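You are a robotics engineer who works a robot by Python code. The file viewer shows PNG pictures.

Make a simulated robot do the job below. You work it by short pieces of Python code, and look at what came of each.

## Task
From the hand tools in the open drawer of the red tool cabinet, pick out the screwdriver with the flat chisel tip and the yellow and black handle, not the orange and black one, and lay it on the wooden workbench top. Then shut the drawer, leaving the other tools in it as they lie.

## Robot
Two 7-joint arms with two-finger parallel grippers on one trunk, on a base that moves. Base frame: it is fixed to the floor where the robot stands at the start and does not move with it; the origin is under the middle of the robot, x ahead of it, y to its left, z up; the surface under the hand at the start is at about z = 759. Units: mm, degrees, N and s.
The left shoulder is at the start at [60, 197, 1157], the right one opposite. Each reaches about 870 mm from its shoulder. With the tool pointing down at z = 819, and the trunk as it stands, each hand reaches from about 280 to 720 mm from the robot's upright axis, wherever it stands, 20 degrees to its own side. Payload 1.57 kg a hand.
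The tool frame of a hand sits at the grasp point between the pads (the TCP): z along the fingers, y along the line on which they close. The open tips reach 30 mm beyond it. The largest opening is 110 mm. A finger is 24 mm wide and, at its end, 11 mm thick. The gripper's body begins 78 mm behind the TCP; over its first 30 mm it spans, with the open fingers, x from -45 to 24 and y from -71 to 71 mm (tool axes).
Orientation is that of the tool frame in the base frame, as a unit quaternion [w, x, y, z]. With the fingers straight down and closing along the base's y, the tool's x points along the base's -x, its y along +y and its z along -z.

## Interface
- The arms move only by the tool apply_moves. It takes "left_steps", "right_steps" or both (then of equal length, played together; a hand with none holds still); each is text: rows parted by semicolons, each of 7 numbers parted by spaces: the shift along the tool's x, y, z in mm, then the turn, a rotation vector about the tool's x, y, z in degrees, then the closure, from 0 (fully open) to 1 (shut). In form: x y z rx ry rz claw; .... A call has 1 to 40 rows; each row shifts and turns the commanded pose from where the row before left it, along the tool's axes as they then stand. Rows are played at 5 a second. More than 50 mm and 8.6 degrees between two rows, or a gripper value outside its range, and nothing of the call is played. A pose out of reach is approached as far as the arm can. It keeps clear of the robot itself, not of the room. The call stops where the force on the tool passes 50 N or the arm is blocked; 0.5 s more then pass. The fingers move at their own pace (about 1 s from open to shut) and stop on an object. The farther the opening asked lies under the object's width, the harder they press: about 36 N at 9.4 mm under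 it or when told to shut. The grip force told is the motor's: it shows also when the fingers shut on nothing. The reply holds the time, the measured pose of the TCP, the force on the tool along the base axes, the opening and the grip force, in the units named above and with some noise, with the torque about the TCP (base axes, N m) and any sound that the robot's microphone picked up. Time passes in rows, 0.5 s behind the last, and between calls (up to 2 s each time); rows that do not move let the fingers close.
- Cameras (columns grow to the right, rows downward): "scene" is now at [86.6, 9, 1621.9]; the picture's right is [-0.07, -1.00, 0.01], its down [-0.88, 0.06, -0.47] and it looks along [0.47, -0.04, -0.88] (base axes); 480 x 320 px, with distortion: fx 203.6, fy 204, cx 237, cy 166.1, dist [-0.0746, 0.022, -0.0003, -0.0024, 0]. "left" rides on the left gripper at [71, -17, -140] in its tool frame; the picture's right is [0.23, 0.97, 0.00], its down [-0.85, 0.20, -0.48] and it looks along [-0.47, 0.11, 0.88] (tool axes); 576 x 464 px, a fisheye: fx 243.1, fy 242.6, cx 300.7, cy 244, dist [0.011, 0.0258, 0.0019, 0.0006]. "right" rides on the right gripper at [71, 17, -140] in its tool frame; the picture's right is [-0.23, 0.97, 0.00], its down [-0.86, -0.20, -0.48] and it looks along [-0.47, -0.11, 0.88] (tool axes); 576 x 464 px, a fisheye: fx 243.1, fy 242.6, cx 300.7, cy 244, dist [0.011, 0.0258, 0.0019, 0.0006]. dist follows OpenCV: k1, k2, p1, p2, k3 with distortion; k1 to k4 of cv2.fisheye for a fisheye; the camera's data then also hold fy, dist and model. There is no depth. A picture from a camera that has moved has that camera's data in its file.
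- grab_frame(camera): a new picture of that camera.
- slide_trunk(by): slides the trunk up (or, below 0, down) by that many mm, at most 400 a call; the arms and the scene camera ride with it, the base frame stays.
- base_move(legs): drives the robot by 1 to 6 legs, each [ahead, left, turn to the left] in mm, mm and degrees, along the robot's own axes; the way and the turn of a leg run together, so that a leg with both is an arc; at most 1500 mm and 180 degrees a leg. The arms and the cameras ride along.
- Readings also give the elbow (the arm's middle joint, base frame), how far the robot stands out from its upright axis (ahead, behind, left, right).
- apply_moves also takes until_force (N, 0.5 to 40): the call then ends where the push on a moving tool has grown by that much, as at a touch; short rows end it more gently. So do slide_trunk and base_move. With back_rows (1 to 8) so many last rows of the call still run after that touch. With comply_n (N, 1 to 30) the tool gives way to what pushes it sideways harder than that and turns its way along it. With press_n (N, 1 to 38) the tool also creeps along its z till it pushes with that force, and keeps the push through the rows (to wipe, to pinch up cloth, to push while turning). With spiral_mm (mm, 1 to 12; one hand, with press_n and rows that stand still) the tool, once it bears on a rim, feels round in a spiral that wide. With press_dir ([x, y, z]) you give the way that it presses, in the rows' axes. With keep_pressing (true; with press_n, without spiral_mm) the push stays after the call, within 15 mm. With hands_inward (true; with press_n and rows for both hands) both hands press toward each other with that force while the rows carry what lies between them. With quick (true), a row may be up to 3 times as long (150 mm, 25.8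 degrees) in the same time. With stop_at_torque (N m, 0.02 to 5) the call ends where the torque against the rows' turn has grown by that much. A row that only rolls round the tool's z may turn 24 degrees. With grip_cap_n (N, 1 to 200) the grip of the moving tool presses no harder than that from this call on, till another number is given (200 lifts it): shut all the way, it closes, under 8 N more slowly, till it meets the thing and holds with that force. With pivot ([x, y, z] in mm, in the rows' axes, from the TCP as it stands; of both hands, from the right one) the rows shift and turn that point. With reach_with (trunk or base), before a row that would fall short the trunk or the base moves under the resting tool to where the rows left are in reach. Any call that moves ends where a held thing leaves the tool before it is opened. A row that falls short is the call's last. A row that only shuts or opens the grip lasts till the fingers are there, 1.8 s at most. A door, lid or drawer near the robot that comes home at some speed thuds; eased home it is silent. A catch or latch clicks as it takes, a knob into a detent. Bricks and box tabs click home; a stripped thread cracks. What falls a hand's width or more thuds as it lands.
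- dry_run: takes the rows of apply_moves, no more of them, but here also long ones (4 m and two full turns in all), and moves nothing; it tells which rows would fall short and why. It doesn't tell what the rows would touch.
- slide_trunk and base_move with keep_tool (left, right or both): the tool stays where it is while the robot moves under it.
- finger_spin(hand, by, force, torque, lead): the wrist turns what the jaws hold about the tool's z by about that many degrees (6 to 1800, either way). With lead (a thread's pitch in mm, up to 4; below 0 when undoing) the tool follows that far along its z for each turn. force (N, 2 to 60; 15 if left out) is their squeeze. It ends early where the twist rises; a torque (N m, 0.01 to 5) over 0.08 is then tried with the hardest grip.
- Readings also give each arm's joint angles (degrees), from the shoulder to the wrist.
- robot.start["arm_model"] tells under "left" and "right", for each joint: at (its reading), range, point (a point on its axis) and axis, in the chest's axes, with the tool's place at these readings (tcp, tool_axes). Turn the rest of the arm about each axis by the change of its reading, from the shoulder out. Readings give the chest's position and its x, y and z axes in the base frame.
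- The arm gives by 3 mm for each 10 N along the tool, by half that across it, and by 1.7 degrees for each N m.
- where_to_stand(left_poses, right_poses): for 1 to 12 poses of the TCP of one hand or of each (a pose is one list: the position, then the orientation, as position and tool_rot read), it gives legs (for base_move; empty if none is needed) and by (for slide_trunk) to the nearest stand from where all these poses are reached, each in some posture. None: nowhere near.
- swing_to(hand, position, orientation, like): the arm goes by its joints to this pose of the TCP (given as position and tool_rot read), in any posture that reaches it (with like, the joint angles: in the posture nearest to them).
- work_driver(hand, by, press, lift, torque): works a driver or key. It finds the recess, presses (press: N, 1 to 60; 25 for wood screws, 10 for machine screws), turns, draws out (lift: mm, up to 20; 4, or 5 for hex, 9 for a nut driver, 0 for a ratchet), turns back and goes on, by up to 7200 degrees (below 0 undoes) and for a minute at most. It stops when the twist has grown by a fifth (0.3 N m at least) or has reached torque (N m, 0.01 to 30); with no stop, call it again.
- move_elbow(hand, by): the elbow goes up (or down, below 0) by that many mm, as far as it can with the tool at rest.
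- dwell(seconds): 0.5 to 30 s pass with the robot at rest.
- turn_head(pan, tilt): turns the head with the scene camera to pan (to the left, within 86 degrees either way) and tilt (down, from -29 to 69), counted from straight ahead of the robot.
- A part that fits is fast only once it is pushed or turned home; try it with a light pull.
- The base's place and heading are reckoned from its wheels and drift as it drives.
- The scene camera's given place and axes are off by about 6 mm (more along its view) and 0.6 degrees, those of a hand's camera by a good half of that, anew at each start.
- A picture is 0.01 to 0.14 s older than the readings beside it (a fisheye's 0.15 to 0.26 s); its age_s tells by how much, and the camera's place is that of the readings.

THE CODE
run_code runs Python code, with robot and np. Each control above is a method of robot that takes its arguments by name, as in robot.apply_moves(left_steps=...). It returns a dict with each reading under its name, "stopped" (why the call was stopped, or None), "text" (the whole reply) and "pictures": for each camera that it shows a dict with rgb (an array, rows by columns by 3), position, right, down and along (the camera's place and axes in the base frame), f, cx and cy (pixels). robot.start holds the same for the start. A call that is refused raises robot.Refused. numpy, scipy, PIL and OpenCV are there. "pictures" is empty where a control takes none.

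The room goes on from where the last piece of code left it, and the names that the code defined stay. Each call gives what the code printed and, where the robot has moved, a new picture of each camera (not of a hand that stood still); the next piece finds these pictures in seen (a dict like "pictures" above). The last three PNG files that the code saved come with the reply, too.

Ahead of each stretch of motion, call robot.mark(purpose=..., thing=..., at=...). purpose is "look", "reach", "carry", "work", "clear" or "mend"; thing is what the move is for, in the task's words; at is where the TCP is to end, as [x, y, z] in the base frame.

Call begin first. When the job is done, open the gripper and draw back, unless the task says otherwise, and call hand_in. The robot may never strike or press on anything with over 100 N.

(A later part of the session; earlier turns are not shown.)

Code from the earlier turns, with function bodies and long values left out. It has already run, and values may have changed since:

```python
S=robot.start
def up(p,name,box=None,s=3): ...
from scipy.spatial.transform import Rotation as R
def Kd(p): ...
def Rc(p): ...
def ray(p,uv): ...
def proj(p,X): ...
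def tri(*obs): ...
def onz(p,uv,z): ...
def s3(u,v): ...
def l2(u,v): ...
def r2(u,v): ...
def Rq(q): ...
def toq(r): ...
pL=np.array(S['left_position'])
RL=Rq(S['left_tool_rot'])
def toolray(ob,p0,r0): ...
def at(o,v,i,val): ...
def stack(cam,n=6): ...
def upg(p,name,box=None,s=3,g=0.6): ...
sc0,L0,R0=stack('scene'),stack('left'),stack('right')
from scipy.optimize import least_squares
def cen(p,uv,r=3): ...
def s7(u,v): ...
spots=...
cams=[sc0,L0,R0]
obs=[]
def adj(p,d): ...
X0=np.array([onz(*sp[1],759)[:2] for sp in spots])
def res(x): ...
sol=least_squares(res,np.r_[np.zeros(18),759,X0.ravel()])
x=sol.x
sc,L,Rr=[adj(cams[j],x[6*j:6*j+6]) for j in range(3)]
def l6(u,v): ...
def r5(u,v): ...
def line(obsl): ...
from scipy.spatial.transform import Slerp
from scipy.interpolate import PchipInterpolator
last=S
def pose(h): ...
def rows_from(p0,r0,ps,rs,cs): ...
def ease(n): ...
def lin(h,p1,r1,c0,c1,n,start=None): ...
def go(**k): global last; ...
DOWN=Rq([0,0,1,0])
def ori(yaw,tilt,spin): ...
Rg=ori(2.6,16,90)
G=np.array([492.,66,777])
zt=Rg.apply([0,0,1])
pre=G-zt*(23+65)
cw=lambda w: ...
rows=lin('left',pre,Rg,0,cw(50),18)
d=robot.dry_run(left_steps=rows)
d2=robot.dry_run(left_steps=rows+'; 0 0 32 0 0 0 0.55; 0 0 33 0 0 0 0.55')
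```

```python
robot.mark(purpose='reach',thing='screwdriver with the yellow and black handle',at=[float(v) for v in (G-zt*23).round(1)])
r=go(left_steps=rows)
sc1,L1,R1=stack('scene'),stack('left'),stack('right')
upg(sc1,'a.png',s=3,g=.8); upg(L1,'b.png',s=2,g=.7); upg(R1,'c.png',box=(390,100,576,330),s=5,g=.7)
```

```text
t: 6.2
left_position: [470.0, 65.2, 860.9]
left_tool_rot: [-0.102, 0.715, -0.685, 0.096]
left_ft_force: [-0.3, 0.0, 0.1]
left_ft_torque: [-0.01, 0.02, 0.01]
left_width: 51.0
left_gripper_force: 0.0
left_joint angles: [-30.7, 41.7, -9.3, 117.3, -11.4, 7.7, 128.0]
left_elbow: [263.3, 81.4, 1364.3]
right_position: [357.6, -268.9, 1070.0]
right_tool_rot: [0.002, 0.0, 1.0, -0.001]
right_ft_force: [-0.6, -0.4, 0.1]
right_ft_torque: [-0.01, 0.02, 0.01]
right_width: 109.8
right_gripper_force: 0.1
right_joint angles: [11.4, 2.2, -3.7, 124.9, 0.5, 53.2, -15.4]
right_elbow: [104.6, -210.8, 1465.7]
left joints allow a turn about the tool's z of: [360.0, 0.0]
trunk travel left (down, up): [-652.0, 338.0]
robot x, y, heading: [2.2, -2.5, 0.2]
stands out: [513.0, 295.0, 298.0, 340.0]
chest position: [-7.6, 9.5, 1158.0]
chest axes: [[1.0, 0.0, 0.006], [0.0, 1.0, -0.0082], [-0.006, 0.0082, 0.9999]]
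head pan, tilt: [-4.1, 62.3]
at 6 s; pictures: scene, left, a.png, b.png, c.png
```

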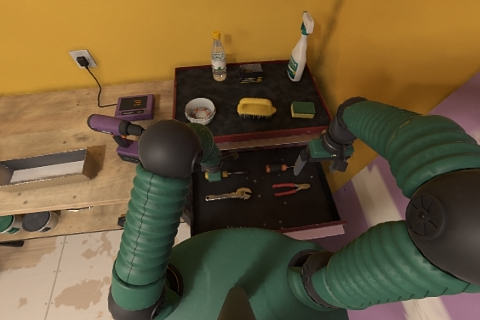

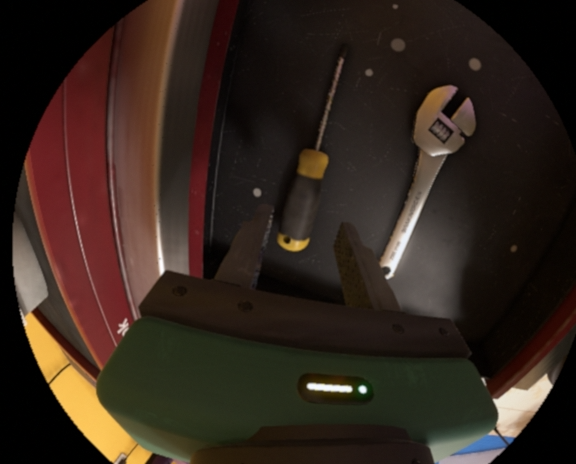

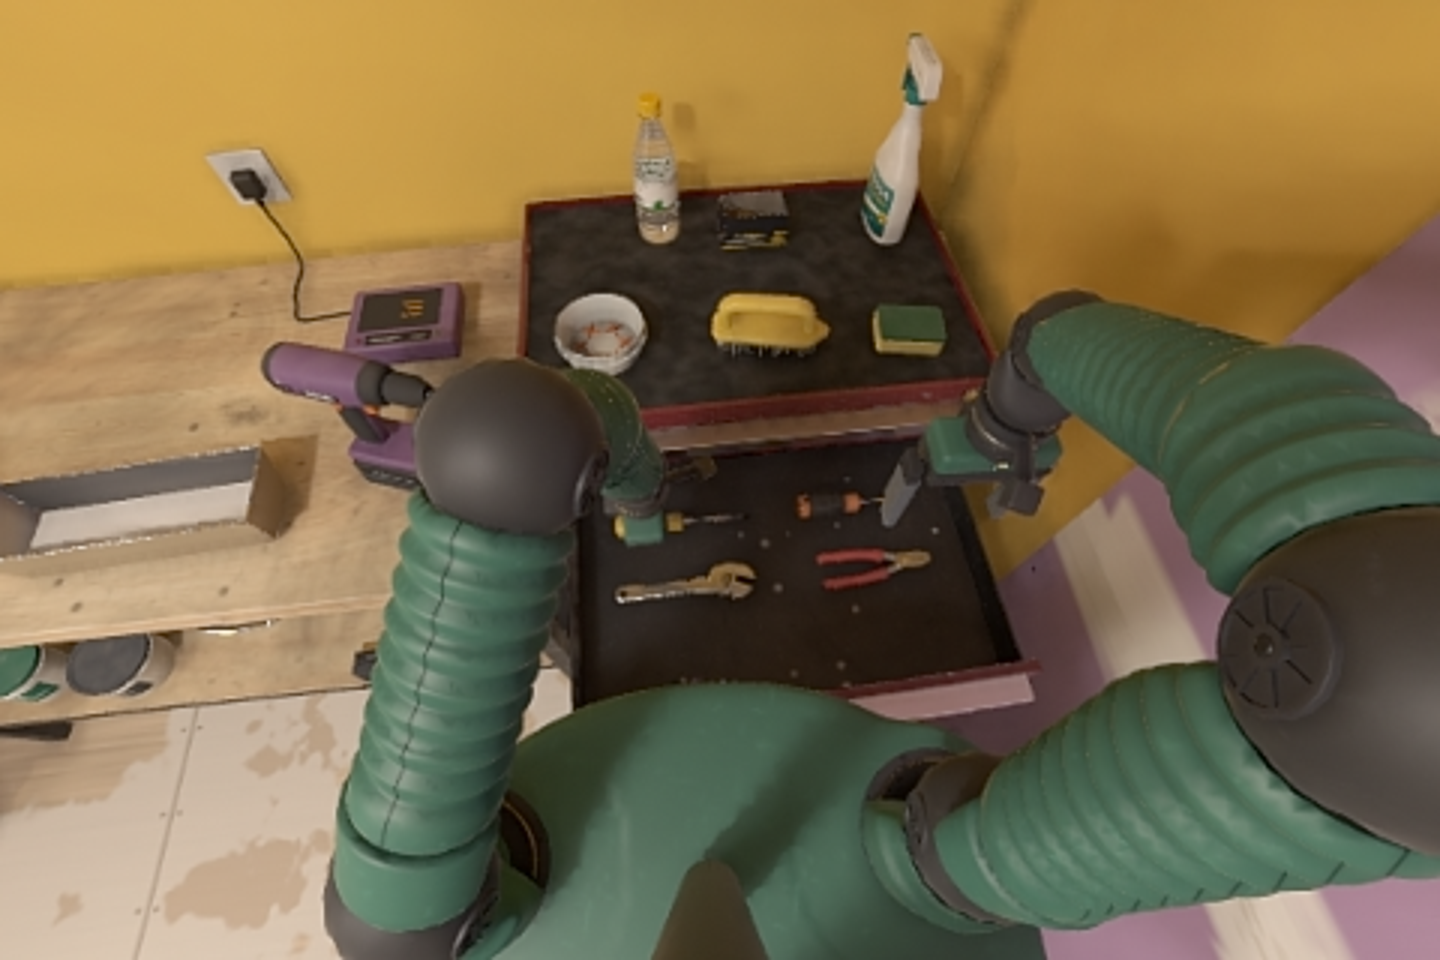

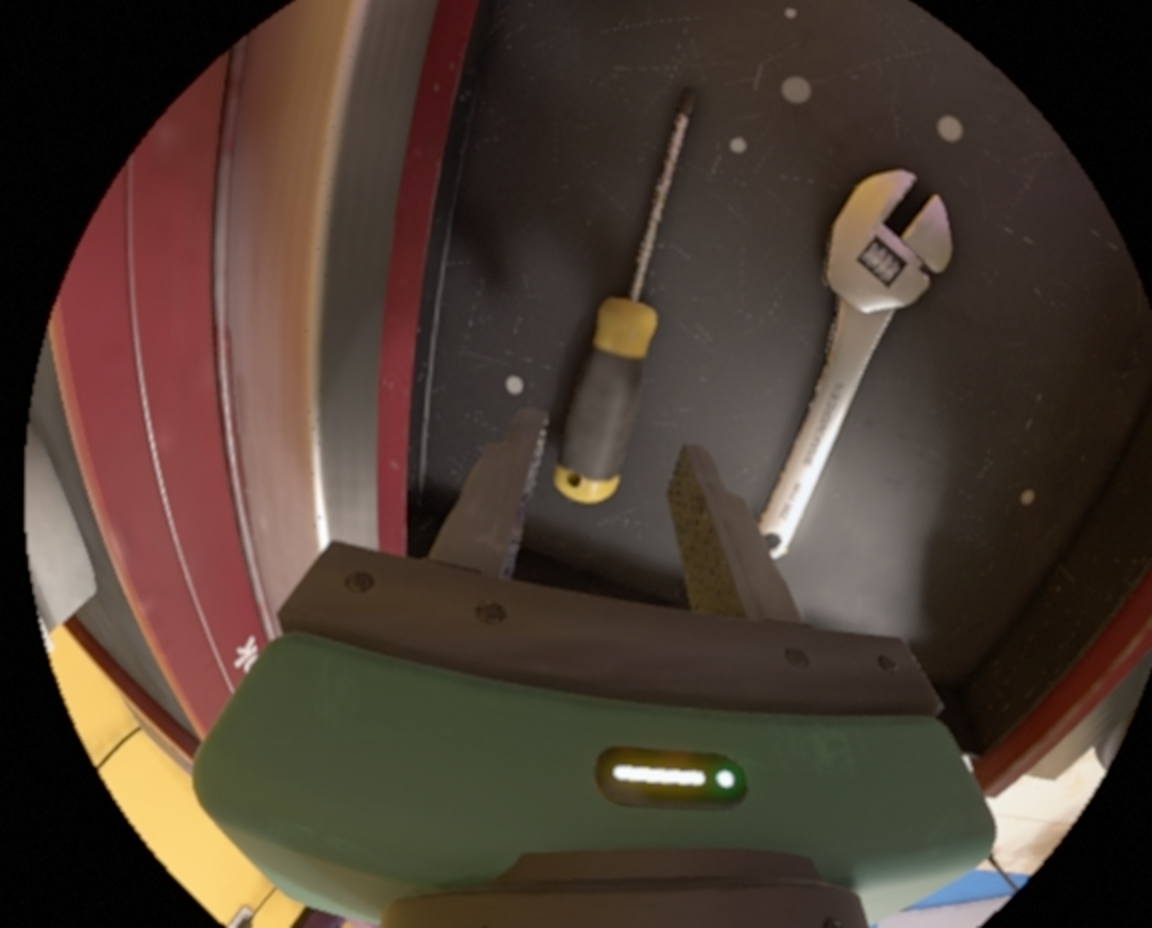

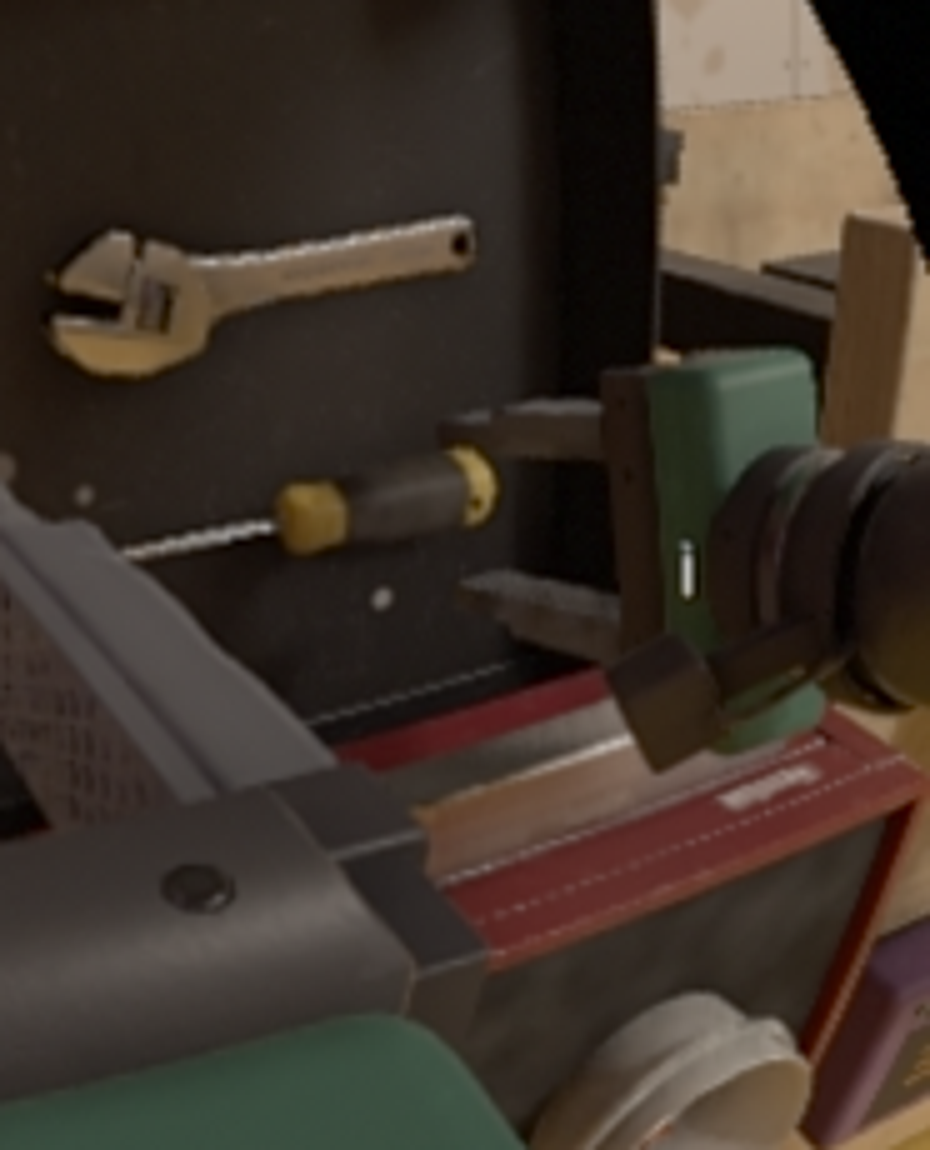

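```python
pL1,RL1=pose('left')
def adjt(p,rt,d): return adj(p,np.r_[rt.apply(d[:3]),rt.apply(d[3:])])
h2=lambda u,v:((u+.5)/2-.5,(v+.5)/2-.5)
obs2=obs+[(i,3,cen(L1,h2(*uv),r)) for i,uv,r in [(0,(514,385),6),(1,(950,128),9),(3,(738,145),6),(9,(1027,497),6)]]
# symmetric screws on the rail, seen by the hand's own camera
scr=[(360,581),(490,612),(796,657),(887,663)]
def cams_of(x): return [adj(sc0,x[:6]),adjt(L0,RL,x[6:12]),adj(R0,x[12:18]),adj(adjt(L1,RL1,x[6:12]),x[-6:])]
def res(x):
    cs=cams_of(x); z=x[18]; X=x[19:-6].reshape(-1,2); r=[]
    for i,j,uv in obs2: r+=list((proj(cs[j],[*X[i],z])[0]-uv)/0.3)
    r+=list(x[:6]/[4,4,5,.4,.4,.4])+list(x[6:12]/[2,2,2.5,.22,.22,.22])+list(x[12:18]/[2,2,2.5,.22,.22,.22])+[(z-759)/3]+list(x[-6:]/[.7,.7,.7,.12,.12,.12])
    return np.array(r)
sol=least_squares(res,np.r_[np.zeros(18),759,X0.ravel(),np.zeros(6)]); x2=sol.x
print(x2[:18].reshape(3,6).round(2),x2[18],x2[-6:].round(2),sol.cost)
sc,L,Rr,La=cams_of(x2)
def a2(u,v): return (La,h2(u,v))
print('cam in tool',RL1.inv().apply(L1['position']-pL1),RL1.inv().apply(La['position']-pL1))
for uv in scr: print('screw',at(*toolray(a2(*uv),pL1,RL1),0,22))
for uv in [(548,412),(685,445)]: print('tip',at(*toolray(a2(*uv),pL1,RL1),2,30))
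for uv in [(333,541),(900,638)]: print('rail',at(*toolray(a2(*uv),pL1,RL1),2,-78))
print('shaft root',tri(s7(440,447),l6(441,238),r5(287,521),a2(633,303)))
print('hole',tri(l6(788,329),r5(474,503),a2(574,481)))
print('tip',tri(l6(92,180),a2(691,89)))
for a,b in [((557,465),(620,478)),((594,343),(647,356)),((598,313),(657,322)),((568,410),(635,422))]:
    A,B=onz(*a2(*a),776),onz(*a2(*b),776); print(A,B,(A+B)/2,np.linalg.norm(A-B),RL1.inv().apply((A+B)/2-pL1))
print('pull edge',line([s7(420,279),s7(700,247),s7(980,220),l6(220,686),l6(700,755),l6(1090,815),r5(420,808),r5(755,693),a2(320,520),a2(313,350),a2(330,160)]))
print('pull lower',line([l6(250,620),l6(1080,742),a2(378,530),a2(384,300),a2(410,120)]))
print('upper face lower edge',line([s7(430,308),s7(960,253),l6(280,580),l6(1050,697),r5(340,745),r5(690,645),a2(407,530),a2(420,300),a2(455,100)]))
print('top edge',line([s7(380,186),s7(1130,113),r5(500,968),r5(880,815),l2(60,550),l2(240,612),a2(100,520),a2(160,680)]))
print('face top',line([r5(450,880),r5(820,741),a2(222,400),a2(250,600),a2(217,200)]))
upg(L1,'a.png',box=(290,25,390,125),s=9,g=.5)
upg(sc1,'b.png',box=(40,100,190,230),s=7,g=.8)
```

```text
[[-3.9   0.01  5.15 -0.03  0.35 -0.3 ]
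 [ 1.37 -2.21 -0.21  0.07  0.12  0.12]
 [ 1.83  2.32 -0.82 -0.11 -0.15  0.15]] 757.9155371878916 [ 0.03 -0.03 -0.03 -0.02 -0.01  0.04] 7.620623775143217
cam in tool [  71.31014549  -15.89749758 -139.85354025] [  72.71877195  -18.12748801 -140.02332625]
screw [ 22.  -43.3 -88.7]
screw [ 22.  -23.  -88.8]
screw [ 22.   26.8 -88.8]
screw [ 22.   47.5 -88.6]
tip [  9.7 -24.   30. ]
tip [ 8.7 29.5 30. ]
rail [ 19.2 -53.4 -78. ]
rail [ 19.2  59.4 -78. ]
shaft root (array([494.1,  15.5, 776.1]), [1.3, 0.9, 0.8, 1.0])
hole (array([495.2, 107.8, 789.2]), [0.2, 0.4, 0.4])
tip (array([502.3, -92. , 760.9]), [1.1, 1.1])
[509.3 109.3 776. ] [475.1 103.  776. ] [492.2  106.15 776.  ] 34.77542235545097 [-39.74412761   0.56702571  88.30535263]
[507.5  40.4 776. ] [481.2  38.1 776. ] [494.35  39.25 776.  ] 26.400378785161408 [27.18610607  1.23337496 87.94162509]
[509.6  25.8 776. ] [481.6  21.2 776. ] [495.6  23.5 776. ] 28.375341407637723 [42.97534633  0.67624546 88.06203666]
[511.1  77.6 776. ] [476.8  71.3 776. ] [493.95  74.45 776.  ] 34.87377237982723 [-7.99822302  0.18085264 88.33555751]
pull edge (array([ 5.30523e+02,  9.28126e+02, -5.20000e-02]), array([ 1.2, -0.6,  0. , -0.8,  1.1, -0.6, -0.4, -0.9,  0.1,  0.2,  0.7]))
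pull lower (array([ 5.47563e+02,  8.84196e+02, -5.70000e-02]), array([-0.1,  0.1, -0.1, -0.1,  0.2]))
upper face lower edge (array([ 5.47892e+02,  8.65157e+02, -4.80000e-02]), array([ 0.6, -0.7, -1. , -0.1,  1.6, -1.9,  0.9,  0.2,  0.4]))
top edge (array([ 5.69451e+02,  9.70809e+02, -4.70000e-02]), array([ 2.7, -0.4, -1.1, -2.2, -0.1, -0.1,  2.1, -0.6]))
face top (array([ 5.63073e+02,  9.32396e+02, -4.30000e-02]), array([-0.6,  0.5,  1. , -1.5,  0.6]))
at 6 s; pictures: a.png, b.png
```

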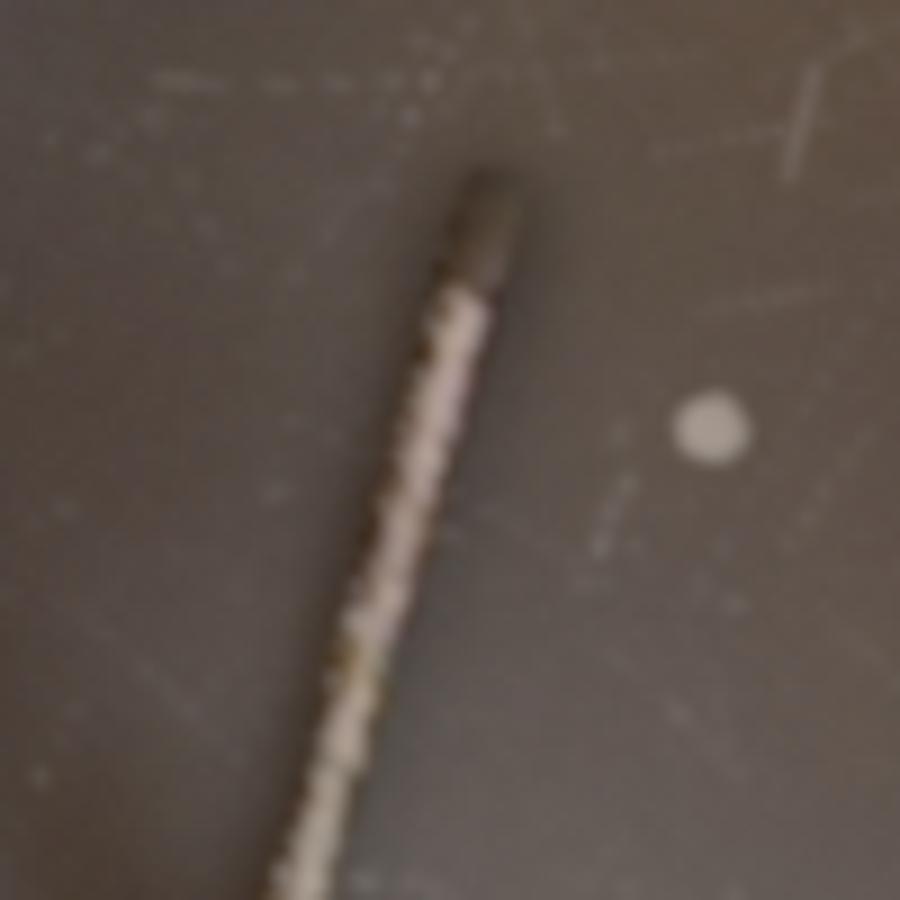

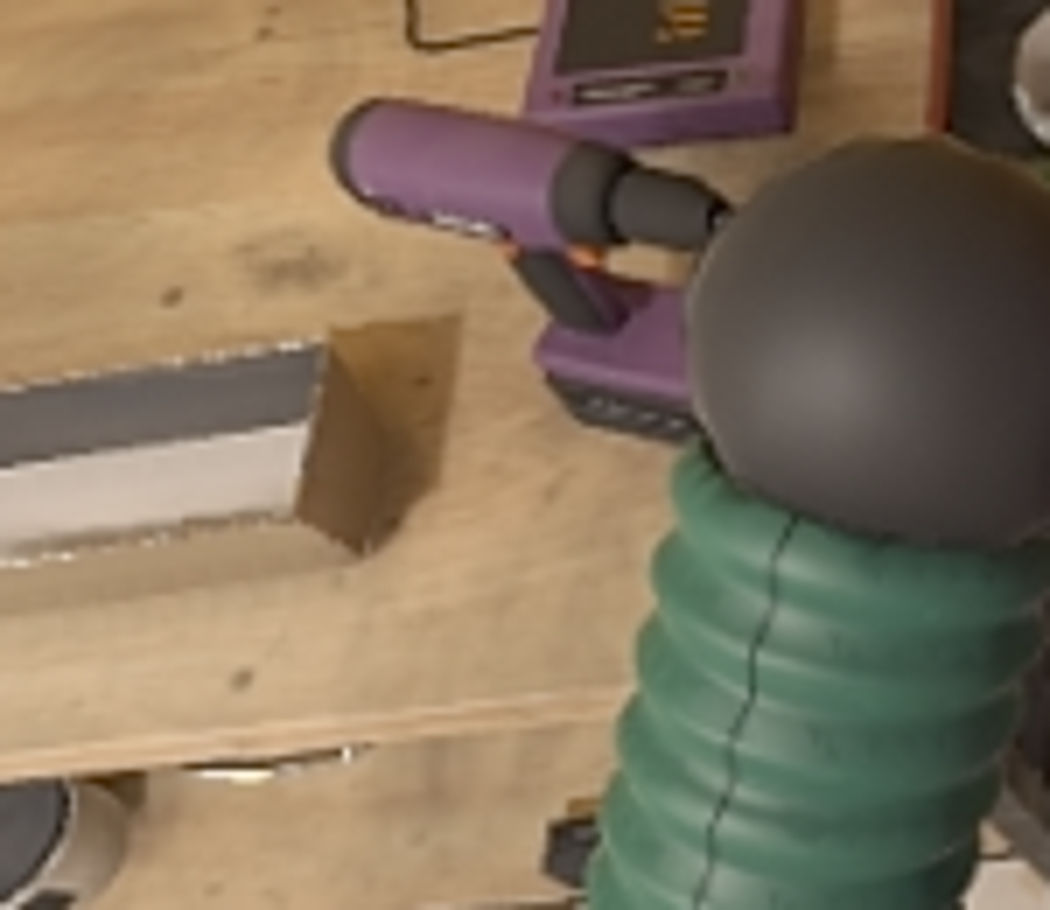

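```python
c=cw(50)
rows='; '.join('0 %.3f %.3f 0 0 0 %.3f'%(-1.0/13,64.0/13,c) for i in range(13))
r=go(left_steps=rows,until_force=6)
L2,R2=stack('left',3),stack('right',3)
upg(L2,'b.png',s=2,g=.7); upg(R2,'c.png',box=(390,100,576,330),s=5,g=.7)
```

```text
t: 9.2
left_position: [488.7, 63.3, 800.5]
left_tool_rot: [-0.102, 0.715, -0.685, 0.096]
left_ft_force: [0.1, 0.0, -0.1]
left_ft_torque: [0.01, 0.0, 0.01]
left_width: 51.0
left_gripper_force: 0.0
left_joint angles: [-29.1, 53.3, -8.9, 109.8, -9.9, 3.4, 127.0]
left_elbow: [299.0, 72.2, 1313.7]
right_position: [357.7, -269.0, 1069.9]
right_tool_rot: [0.002, 0.0, 1.0, -0.001]
right_ft_force: [-0.4, 0.3, -0.8]
right_ft_torque: [0.01, 0.04, 0.02]
right_width: 109.8
right_gripper_force: 0.1
right_joint angles: [11.4, 2.2, -3.7, 124.9, 0.4, 53.2, -15.4]
right_elbow: [104.6, -210.8, 1465.7]
left joints allow a turn about the tool's z of: [360.0, -20.0]
trunk travel left (down, up): [-652.0, 338.0]
robot x, y, heading: [2.2, -2.5, 0.2]
stands out: [533.0, 294.0, 297.0, 340.0]
chest position: [-7.4, 9.4, 1158.0]
chest axes: [[1.0, 0.0001, 0.0057], [0.0, 1.0, -0.008], [-0.0057, 0.008, 1.0]]
head pan, tilt: [-4.1, 62.3]
at 9 s; pictures: scene, left, b.png, c.png
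```

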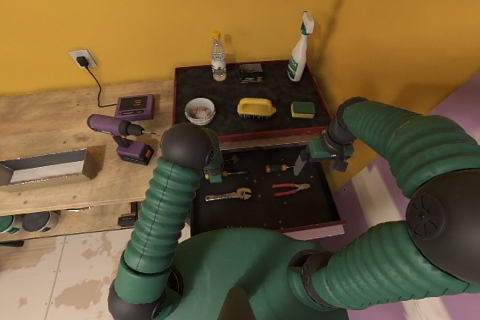

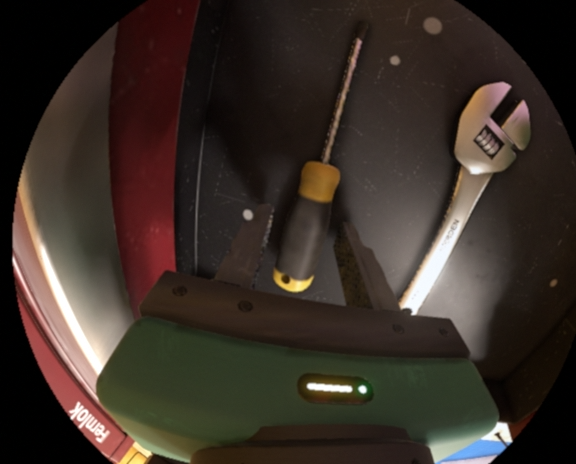

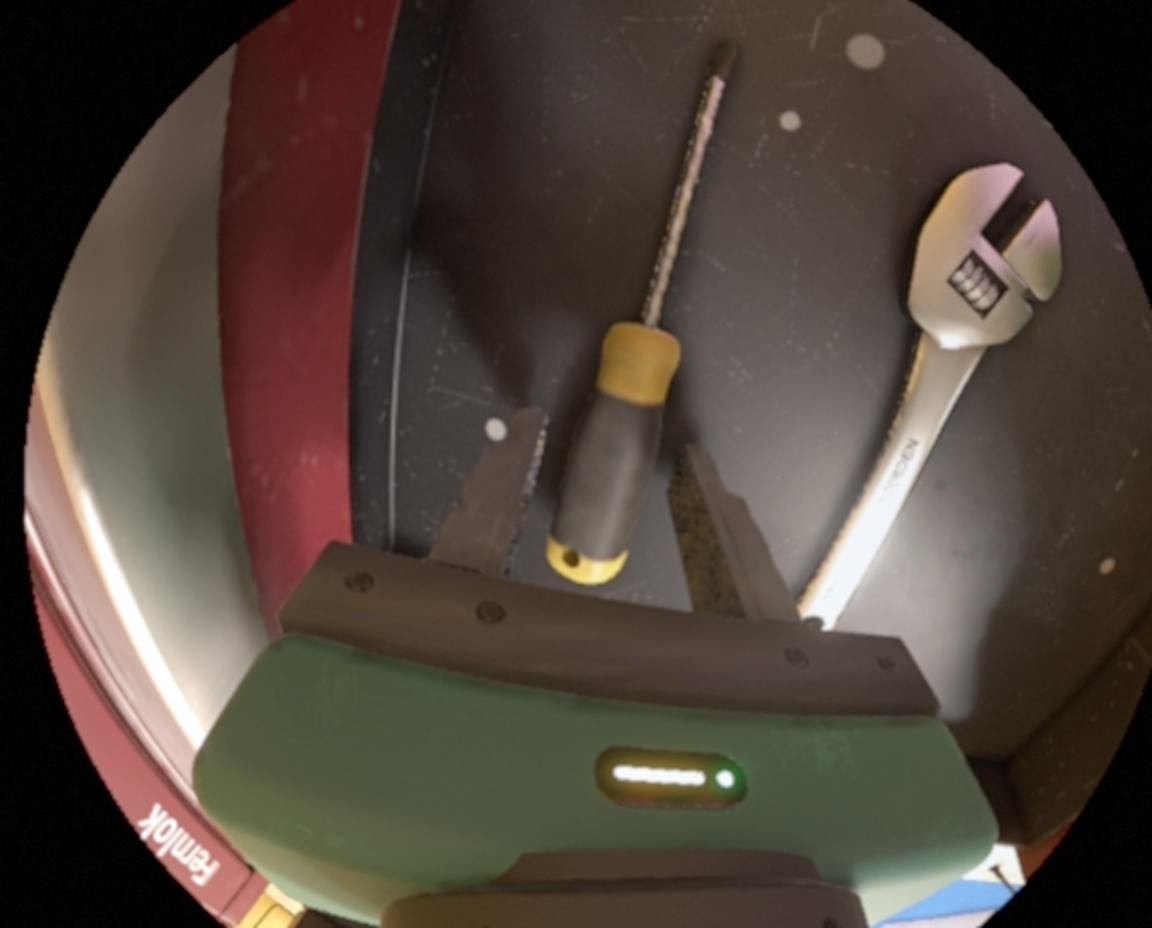

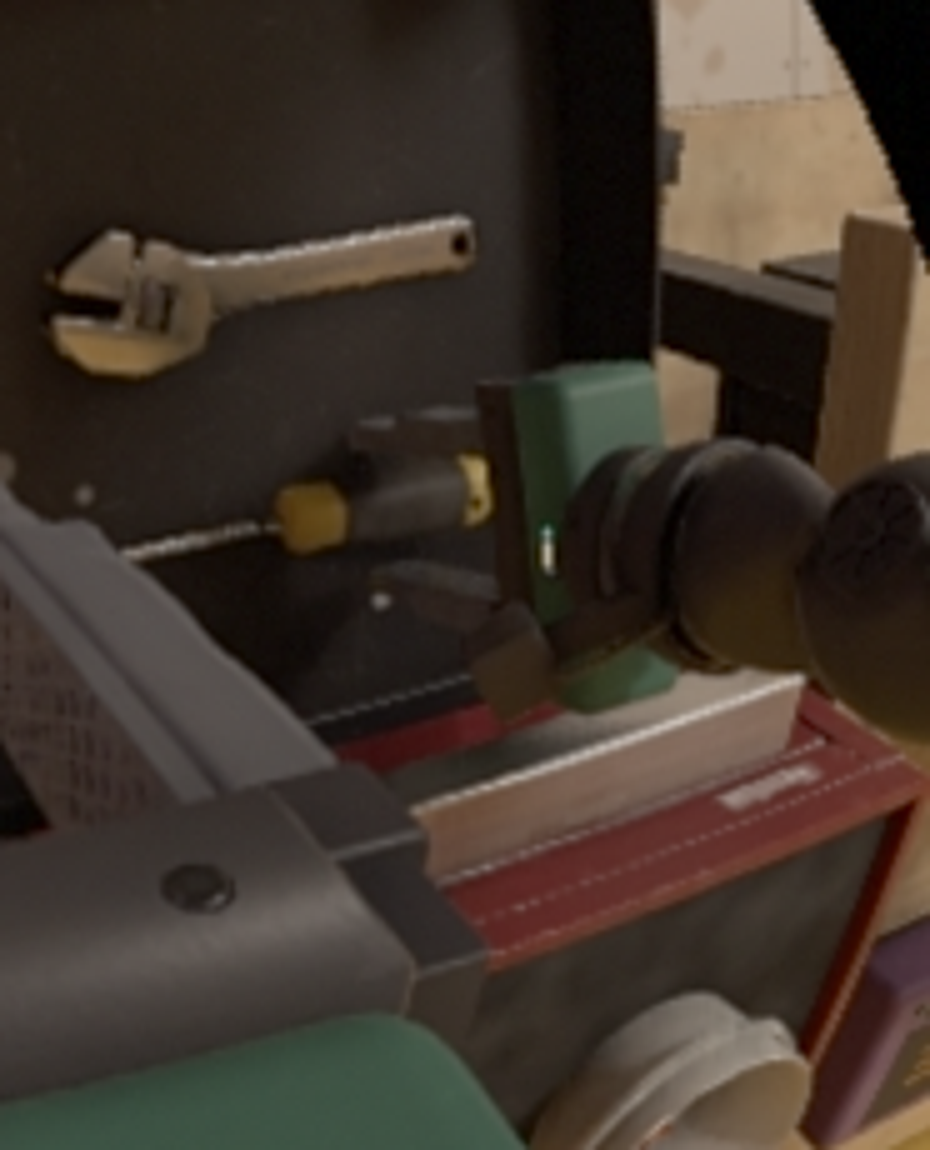

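```python
pL2,RL2=pose('left')
r=go(left_steps='0 0 1 0 0 0 0.60; 0 0 1.3 0 0 0 0.64; 0 0 1.2 0 0 0 0.67; 0 0 0 0 0 0 0.75; 0 0 0 0 0 0 1')
L3=stack('left',3); sc3=stack('scene',4); pL3,RL3=pose('left')
upg(L3,'b.png',s=2,g=.7); upg(sc3,'a.png',box=(40,100,190,230),s=7,g=.8)
upg(L0,'c.png',box=(400,150,576,464),s=4,g=.7)
```

```text
t: 11.3
left_position: [489.5, 67.3, 797.2]
left_tool_rot: [-0.101, 0.716, -0.684, 0.097]
left_ft_force: [0.9, 1.2, 1.8]
left_mean force: [0.39, -0.03, 0.4]
left_ft_torque: [0.0, -0.05, 0.0]
left_width: 33.1
left_gripper_force: 35.4
left_joint angles: [-28.6, 53.9, -8.7, 109.8, -9.8, 2.6, 126.7]
left_elbow: [299.1, 71.3, 1309.1]
right_position: [357.6, -268.9, 1070.0]
right_tool_rot: [0.002, 0.0, 1.0, -0.001]
right_ft_force: [-0.2, 0.3, 0.4]
right_mean force: [0.15, -0.32, 0.24]
right_ft_torque: [-0.02, -0.01, -0.02]
right_width: 109.8
right_gripper_force: 0.1
right_joint angles: [11.4, 2.1, -3.7, 124.9, 0.4, 53.2, -15.4]
right_elbow: [104.6, -210.8, 1465.7]
left joints allow a turn about the tool's z of: [360.0, -10.0]
trunk travel left (down, up): [-652.0, 338.0]
robot x, y, heading: [2.2, -2.5, 0.2]
stands out: [525.0, 294.0, 297.0, 340.0]
chest position: [-7.5, 9.5, 1158.0]
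chest axes: [[1.0, 0.0001, 0.0058], [0.0, 1.0, -0.0081], [-0.0058, 0.0081, 1.0]]
head pan, tilt: [-4.1, 62.3]
at 11 s; pictures: scene, left, b.png, a.png, c.png
```

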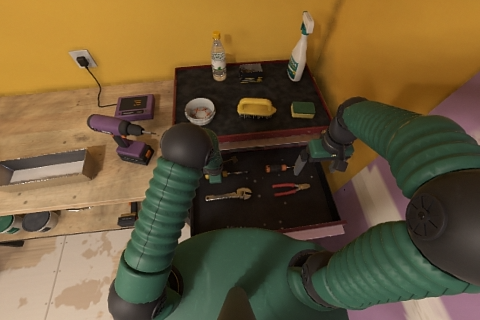

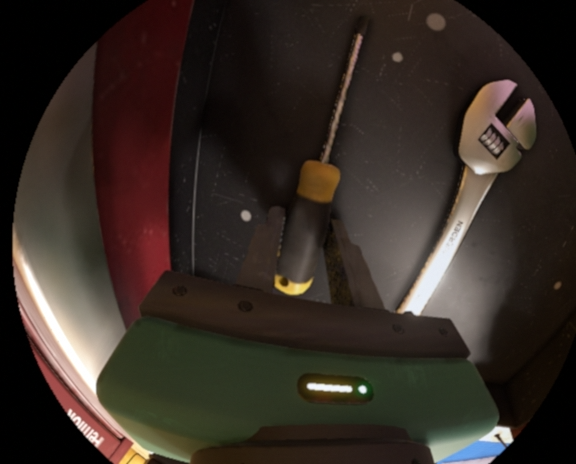

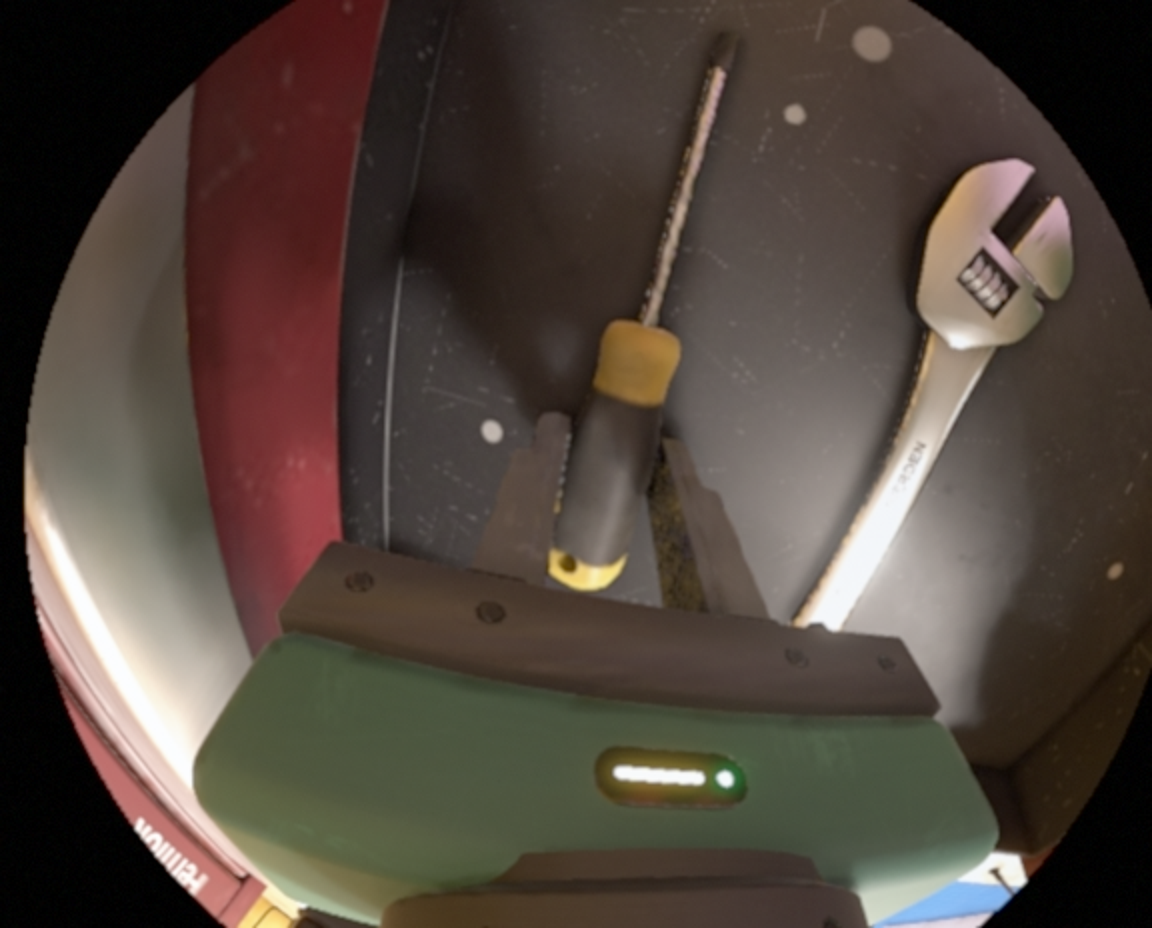

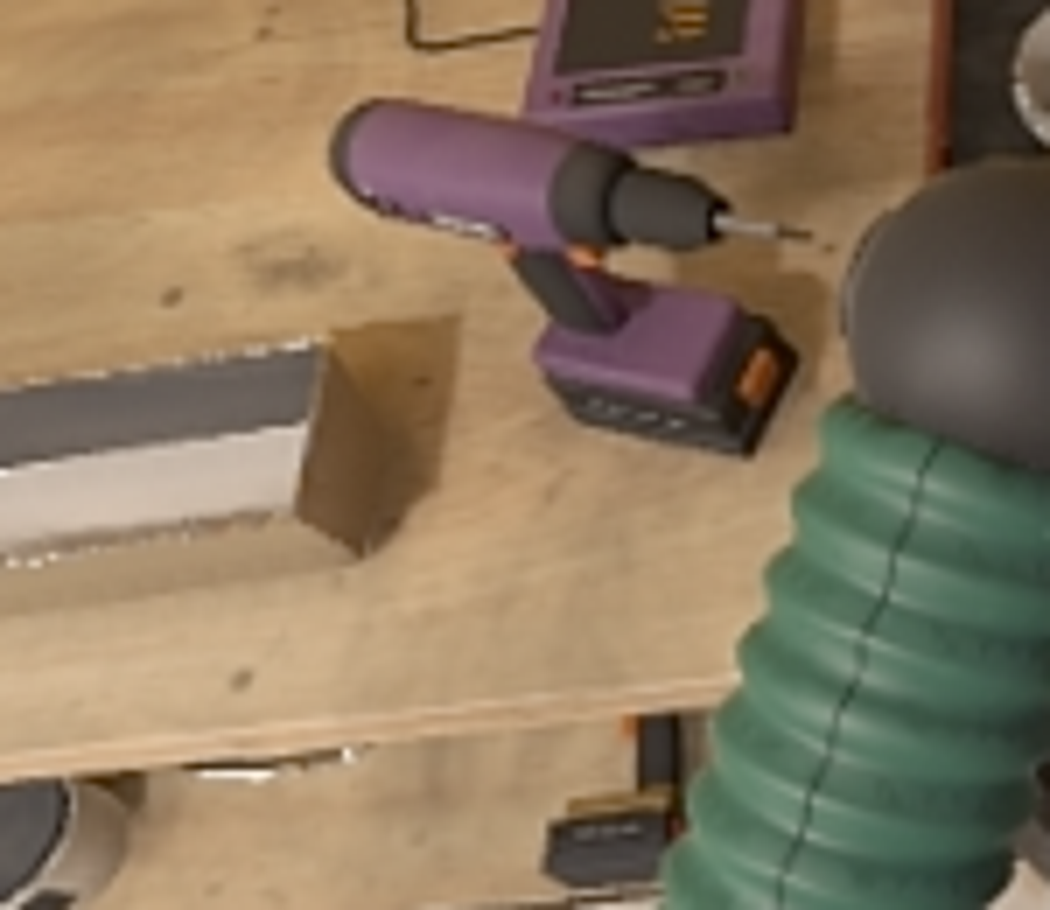

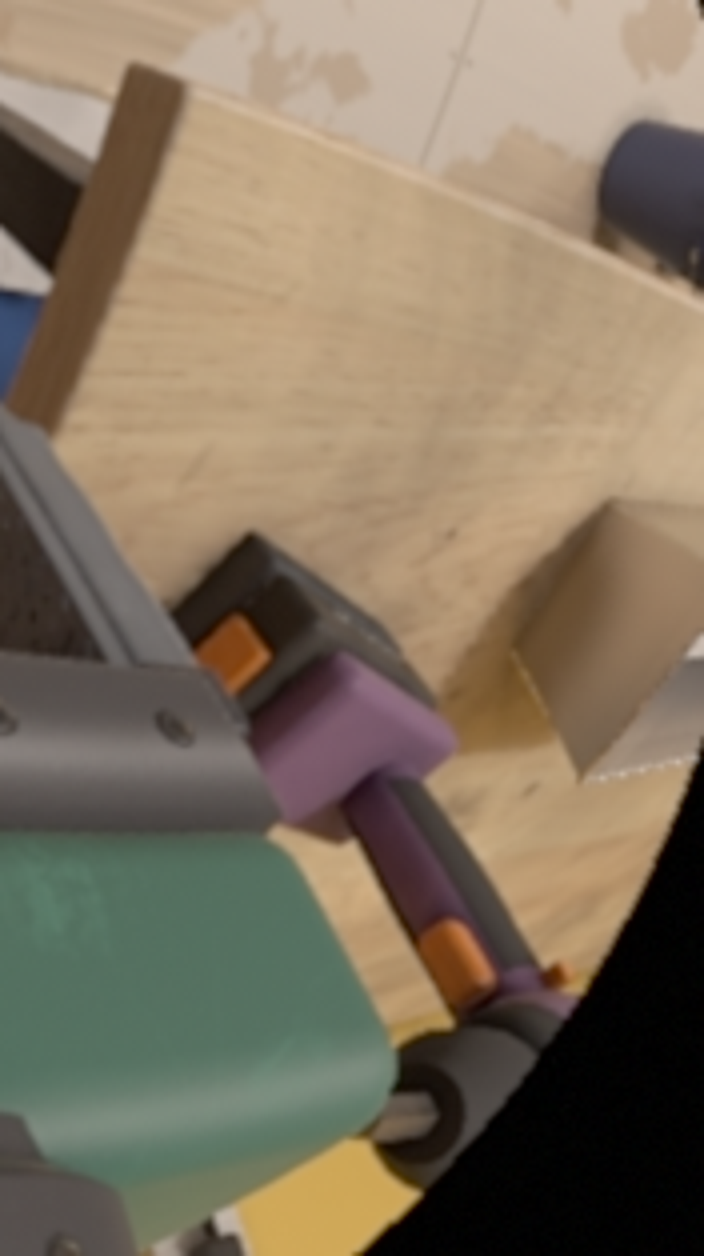

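```python
sb=adj(sc3,x2[:6])
def b7(u,v): return (sb,(40+(u+.5)/7-.5,100+(v+.5)/7-.5))
def l4(u,v): return (L,(400+(u+.5)/4-.5,150+(v+.5)/4-.5))
print('bat corner',tri(b7(750,458),l4(252,532)))
print('knot',tri(b7(550,490),l4(450,533)),tri(b7(421,380),l4(530,790)))
print('box corner',tri(b7(362,556),l4(612,501)),tri(b7(326,342),l4(582,780)))
print('chuck',tri(b7(718,222),l4(432,1110)))
print('corner',tri(s3(513,591),l4(187,83)),tri(l4(187,83),r5(908,224)))
Xc=tri(b7(718,222),l4(432,1110))[0]
print('bit tip',onz(*b7(812,236),Xc[2]),'rear',onz(*b7(345,150),Xc[2]))
print('edge',[onz(*o,900) for o in (b7(0,755),b7(400,712),b7(720,680),l4(400,165),l4(690,295),l4(55,430))])
print('box top near',onz(*b7(295,517),975))
```

```text
bat corner (array([491.5, 336.9, 905.6]), [0.2, 0.2])
knot (array([478.6, 452.6, 902.7]), [1.5, 1.5]) (array([525.1, 491.1, 981.1]), [13.3, 13.3])
box corner (array([442.4, 551.4, 907.3]), [0.6, 0.6]) (array([541.1, 552.6, 978.6]), [0.5, 0.5])
chuck (array([ 508. ,  281.3, 1098.4]), [1.0, 1.0])
corner (array([360.9, 239.5, 887.7]), [5.4, 5.4]) (array([363.7, 240.4, 894. ]), [0.7, 0.7])
bit tip [ 497.4  235.7 1098.4] rear [ 568.9  474.  1098.4]
edge [array([340.4, 729.7, 900. ]), array([351.5, 512.4, 900. ]), array([358.9, 338.6, 900. ]), array([359.9, 324. , 900. ]), array([348.2, 527.7, 900. ]), array([473. , 241.9, 900. ])]
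box top near [434.2 542.5 975. ]
at 11 s; pictures: none, as the robot has not moved
```

```python
from scipy.interpolate import CubicSpline
def spline(pts,n):
    pts=np.array(pts,float); t=np.r_[0,np.cumsum(np.linalg.norm(np.diff(pts,axis=0),axis=1))]
    f=PchipInterpolator(t/t[-1],pts); return f(ease(n))
p0,r0=pose('left')
ps=spline([p0,p0-zt*70,[445,85,940],[420,165,1000],[412,300,1010],[418,410,992],[422,440,958]],26)
print(ps.round(0))
rows=rows_from(p0,r0,ps,[r0]*len(ps),[1]*len(ps))
d=robot.dry_run(left_steps=rows); print(d['text'])
if d['text'].startswith('every row'):
    robot.mark(purpose='carry',thing='screwdriver with the yellow and black handle',at=[422,440,941])
    r=go(left_steps=rows)
    L4=stack('left',3); pL4,RL4=pose('left'); upg(L4,'b.png',s=2,g=.8)
```

```text
[[ 489.   67.  800.]
 [ 487.   67.  806.]
 [ 484.   67.  817.]
 [ 480.   67.  831.]
 [ 475.   66.  848.]
 [ 469.   66.  868.]
 [ 462.   69.  892.]
 [ 453.   76.  917.]
 [ 445.   85.  940.]
 [ 437.  100.  962.]
 [ 428.  125.  982.]
 [ 422.  154.  997.]
 [ 418.  182. 1002.]
 [ 416.  213. 1006.]
 [ 414.  245. 1008.]
 [ 412.  276. 1010.]
 [ 412.  306. 1010.]
 [ 413.  335. 1008.]
 [ 414.  362. 1004.]
 [ 416.  385. 1000.]
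 [ 417.  404.  994.]
 [ 419.  418.  987.]
 [ 420.  428.  976.]
 [ 421.  435.  967.]
 [ 422.  439.  960.]
 [ 422.  440.  958.]]
every row is in reach
t: 17.6
left_position: [421.3, 437.9, 958.2]
left_tool_rot: [-0.101, 0.716, -0.684, 0.097]
left_ft_force: [-0.4, 0.5, -1.1]
left_ft_torque: [0.0, 0.0, 0.0]
left_width: 33.1
left_gripper_force: 35.9
left_joint angles: [33.5, 25.6, -3.8, 118.3, 24.7, 24.6, 34.4]
left_elbow: [197.9, 291.5, 1422.3]
right_position: [357.6, -268.9, 1070.0]
right_tool_rot: [0.002, 0.0, 1.0, -0.001]
right_ft_force: [-0.1, -0.6, -0.9]
right_ft_torque: [0.02, -0.03, -0.02]
right_width: 109.8
right_gripper_force: 0.1
right_joint angles: [11.6, 2.5, -3.9, 124.8, 0.6, 53.1, -15.9]
right_elbow: [108.2, -209.4, 1465.0]
left joints allow a turn about the tool's z of: [280.0, -170.0]
trunk travel left (down, up): [-652.0, 338.0]
robot x, y, heading: [2.2, -2.5, 0.2]
stands out: [458.0, 296.0, 490.0, 340.0]
chest position: [-7.2, 11.3, 1158.9]
chest axes: [[1.0, 0.0001, 0.0064], [0.0, 1.0, -0.01], [-0.0064, 0.01, 0.9999]]
head pan, tilt: [-4.1, 62.3]
at 18 s; pictures: scene, left, b.png
```

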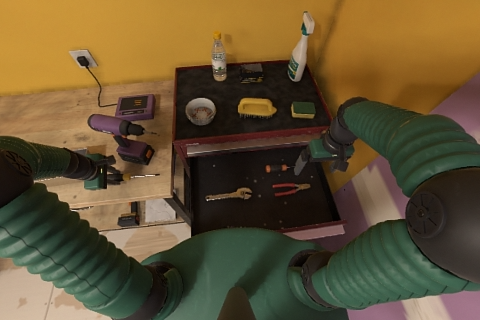

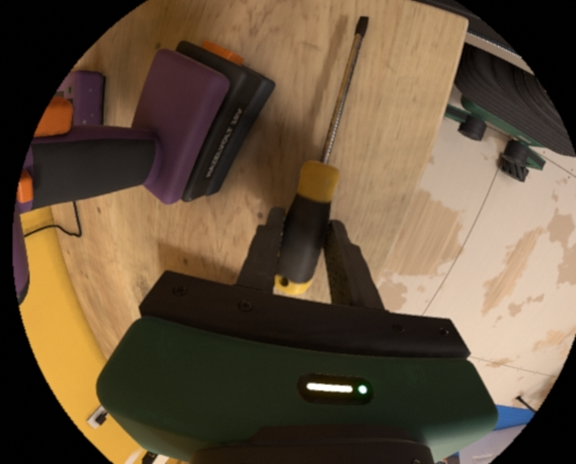

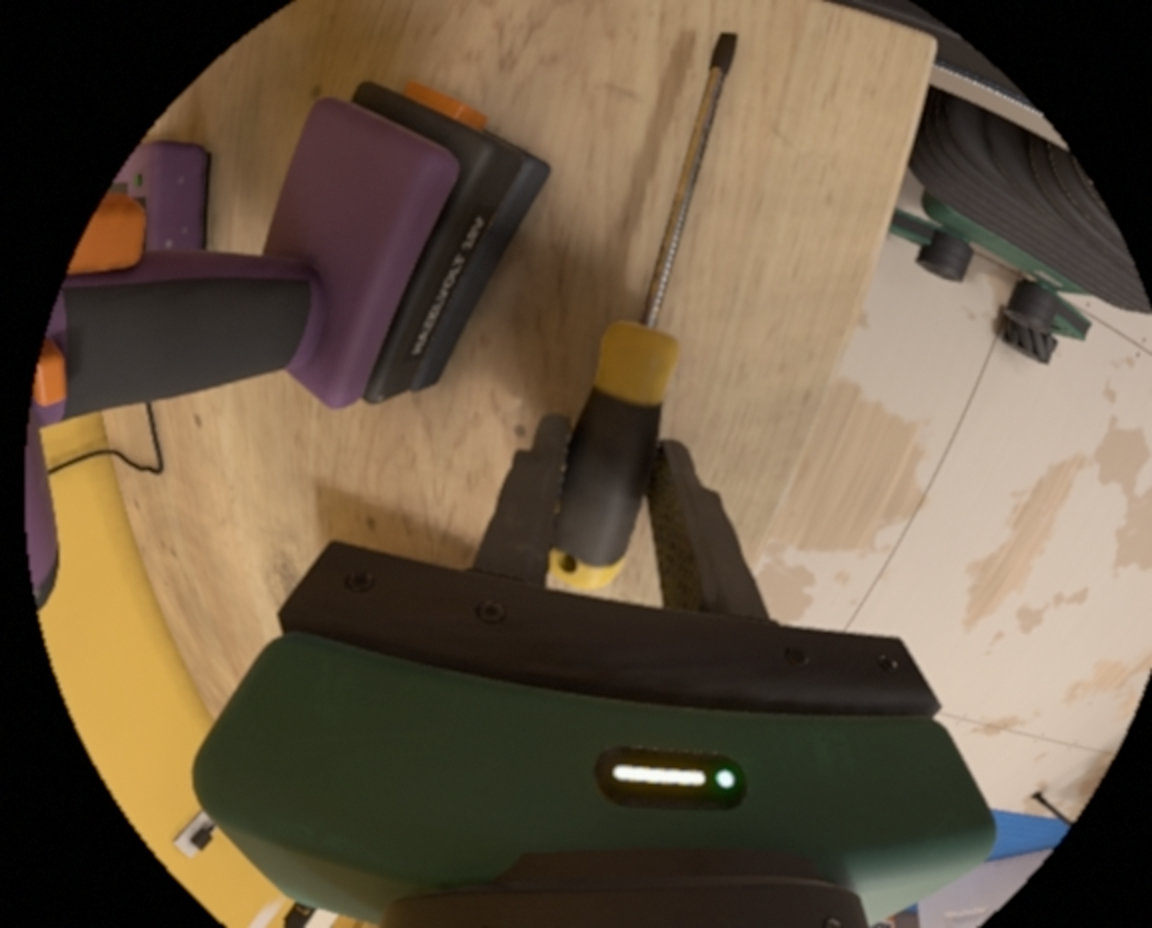

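```python
Lb=adjt(L4,RL4,x2[6:12])
print('bat corner',tri((Lb,h2(550,168)),l4(252,532)),'bench corner',tri((Lb,h2(936,38)),l4(187,83)),'knot',tri((Lb,h2(519,430)),l4(450,533)))
p0,r0=pose('left')
dz=np.cumsum([4,4,3,2,2,2,2,2,2,2,2,2])
rows=rows_from(p0,r0,[p0-[0,0,z] for z in dz],[r0]*len(dz),[1]*len(dz))
r=go(left_steps=rows,until_force=3)
```

```text
bat corner (array([493. , 340.9, 902. ]), [0.6, 0.6]) bench corner (array([363.6, 238.3, 897.1]), [0.8, 0.8]) knot (array([479.3, 460.1, 897.2]), [0.3, 0.3])
t: 20.0
left_position: [420.2, 437.6, 937.6]
left_tool_rot: [-0.101, 0.716, -0.684, 0.097]
left_ft_force: [0.3, -0.6, -2.0]
left_ft_torque: [0.03, 0.04, 0.0]
left_width: 33.1
left_gripper_force: 35.1
left_joint angles: [35.0, 28.3, -2.2, 118.9, 26.7, 21.4, 31.8]
left_elbow: [205.7, 301.2, 1414.3]
right_position: [357.8, -269.8, 1069.5]
right_tool_rot: [0.001, 0.0, 1.0, -0.001]
right_ft_force: [-1.7, 0.3, 0.6]
right_ft_torque: [0.0, -0.01, -0.02]
right_width: 109.8
right_gripper_force: 0.1
right_joint angles: [11.7, 2.5, -3.9, 124.8, 0.6, 53.0, -15.9]
right_elbow: [104.8, -210.2, 1467.8]
left joints allow a turn about the tool's z of: [280.0, -170.0]
trunk travel left (down, up): [-652.0, 338.0]
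robot x, y, heading: [2.2, -2.5, 0.2]
stands out: [456.0, 296.0, 489.0, 341.0]
chest position: [-7.1, 11.3, 1158.8]
chest axes: [[1.0, 0.0001, 0.0063], [0.0, 0.9999, -0.01], [-0.0063, 0.01, 0.9999]]
head pan, tilt: [-4.1, 62.3]
stopped in row 10 (left hand): the force on the tool changed by as much as was asked; the commanded pose now lies on the row's line, as far along as the tool got
at 20 s; pictures: scene, left
```

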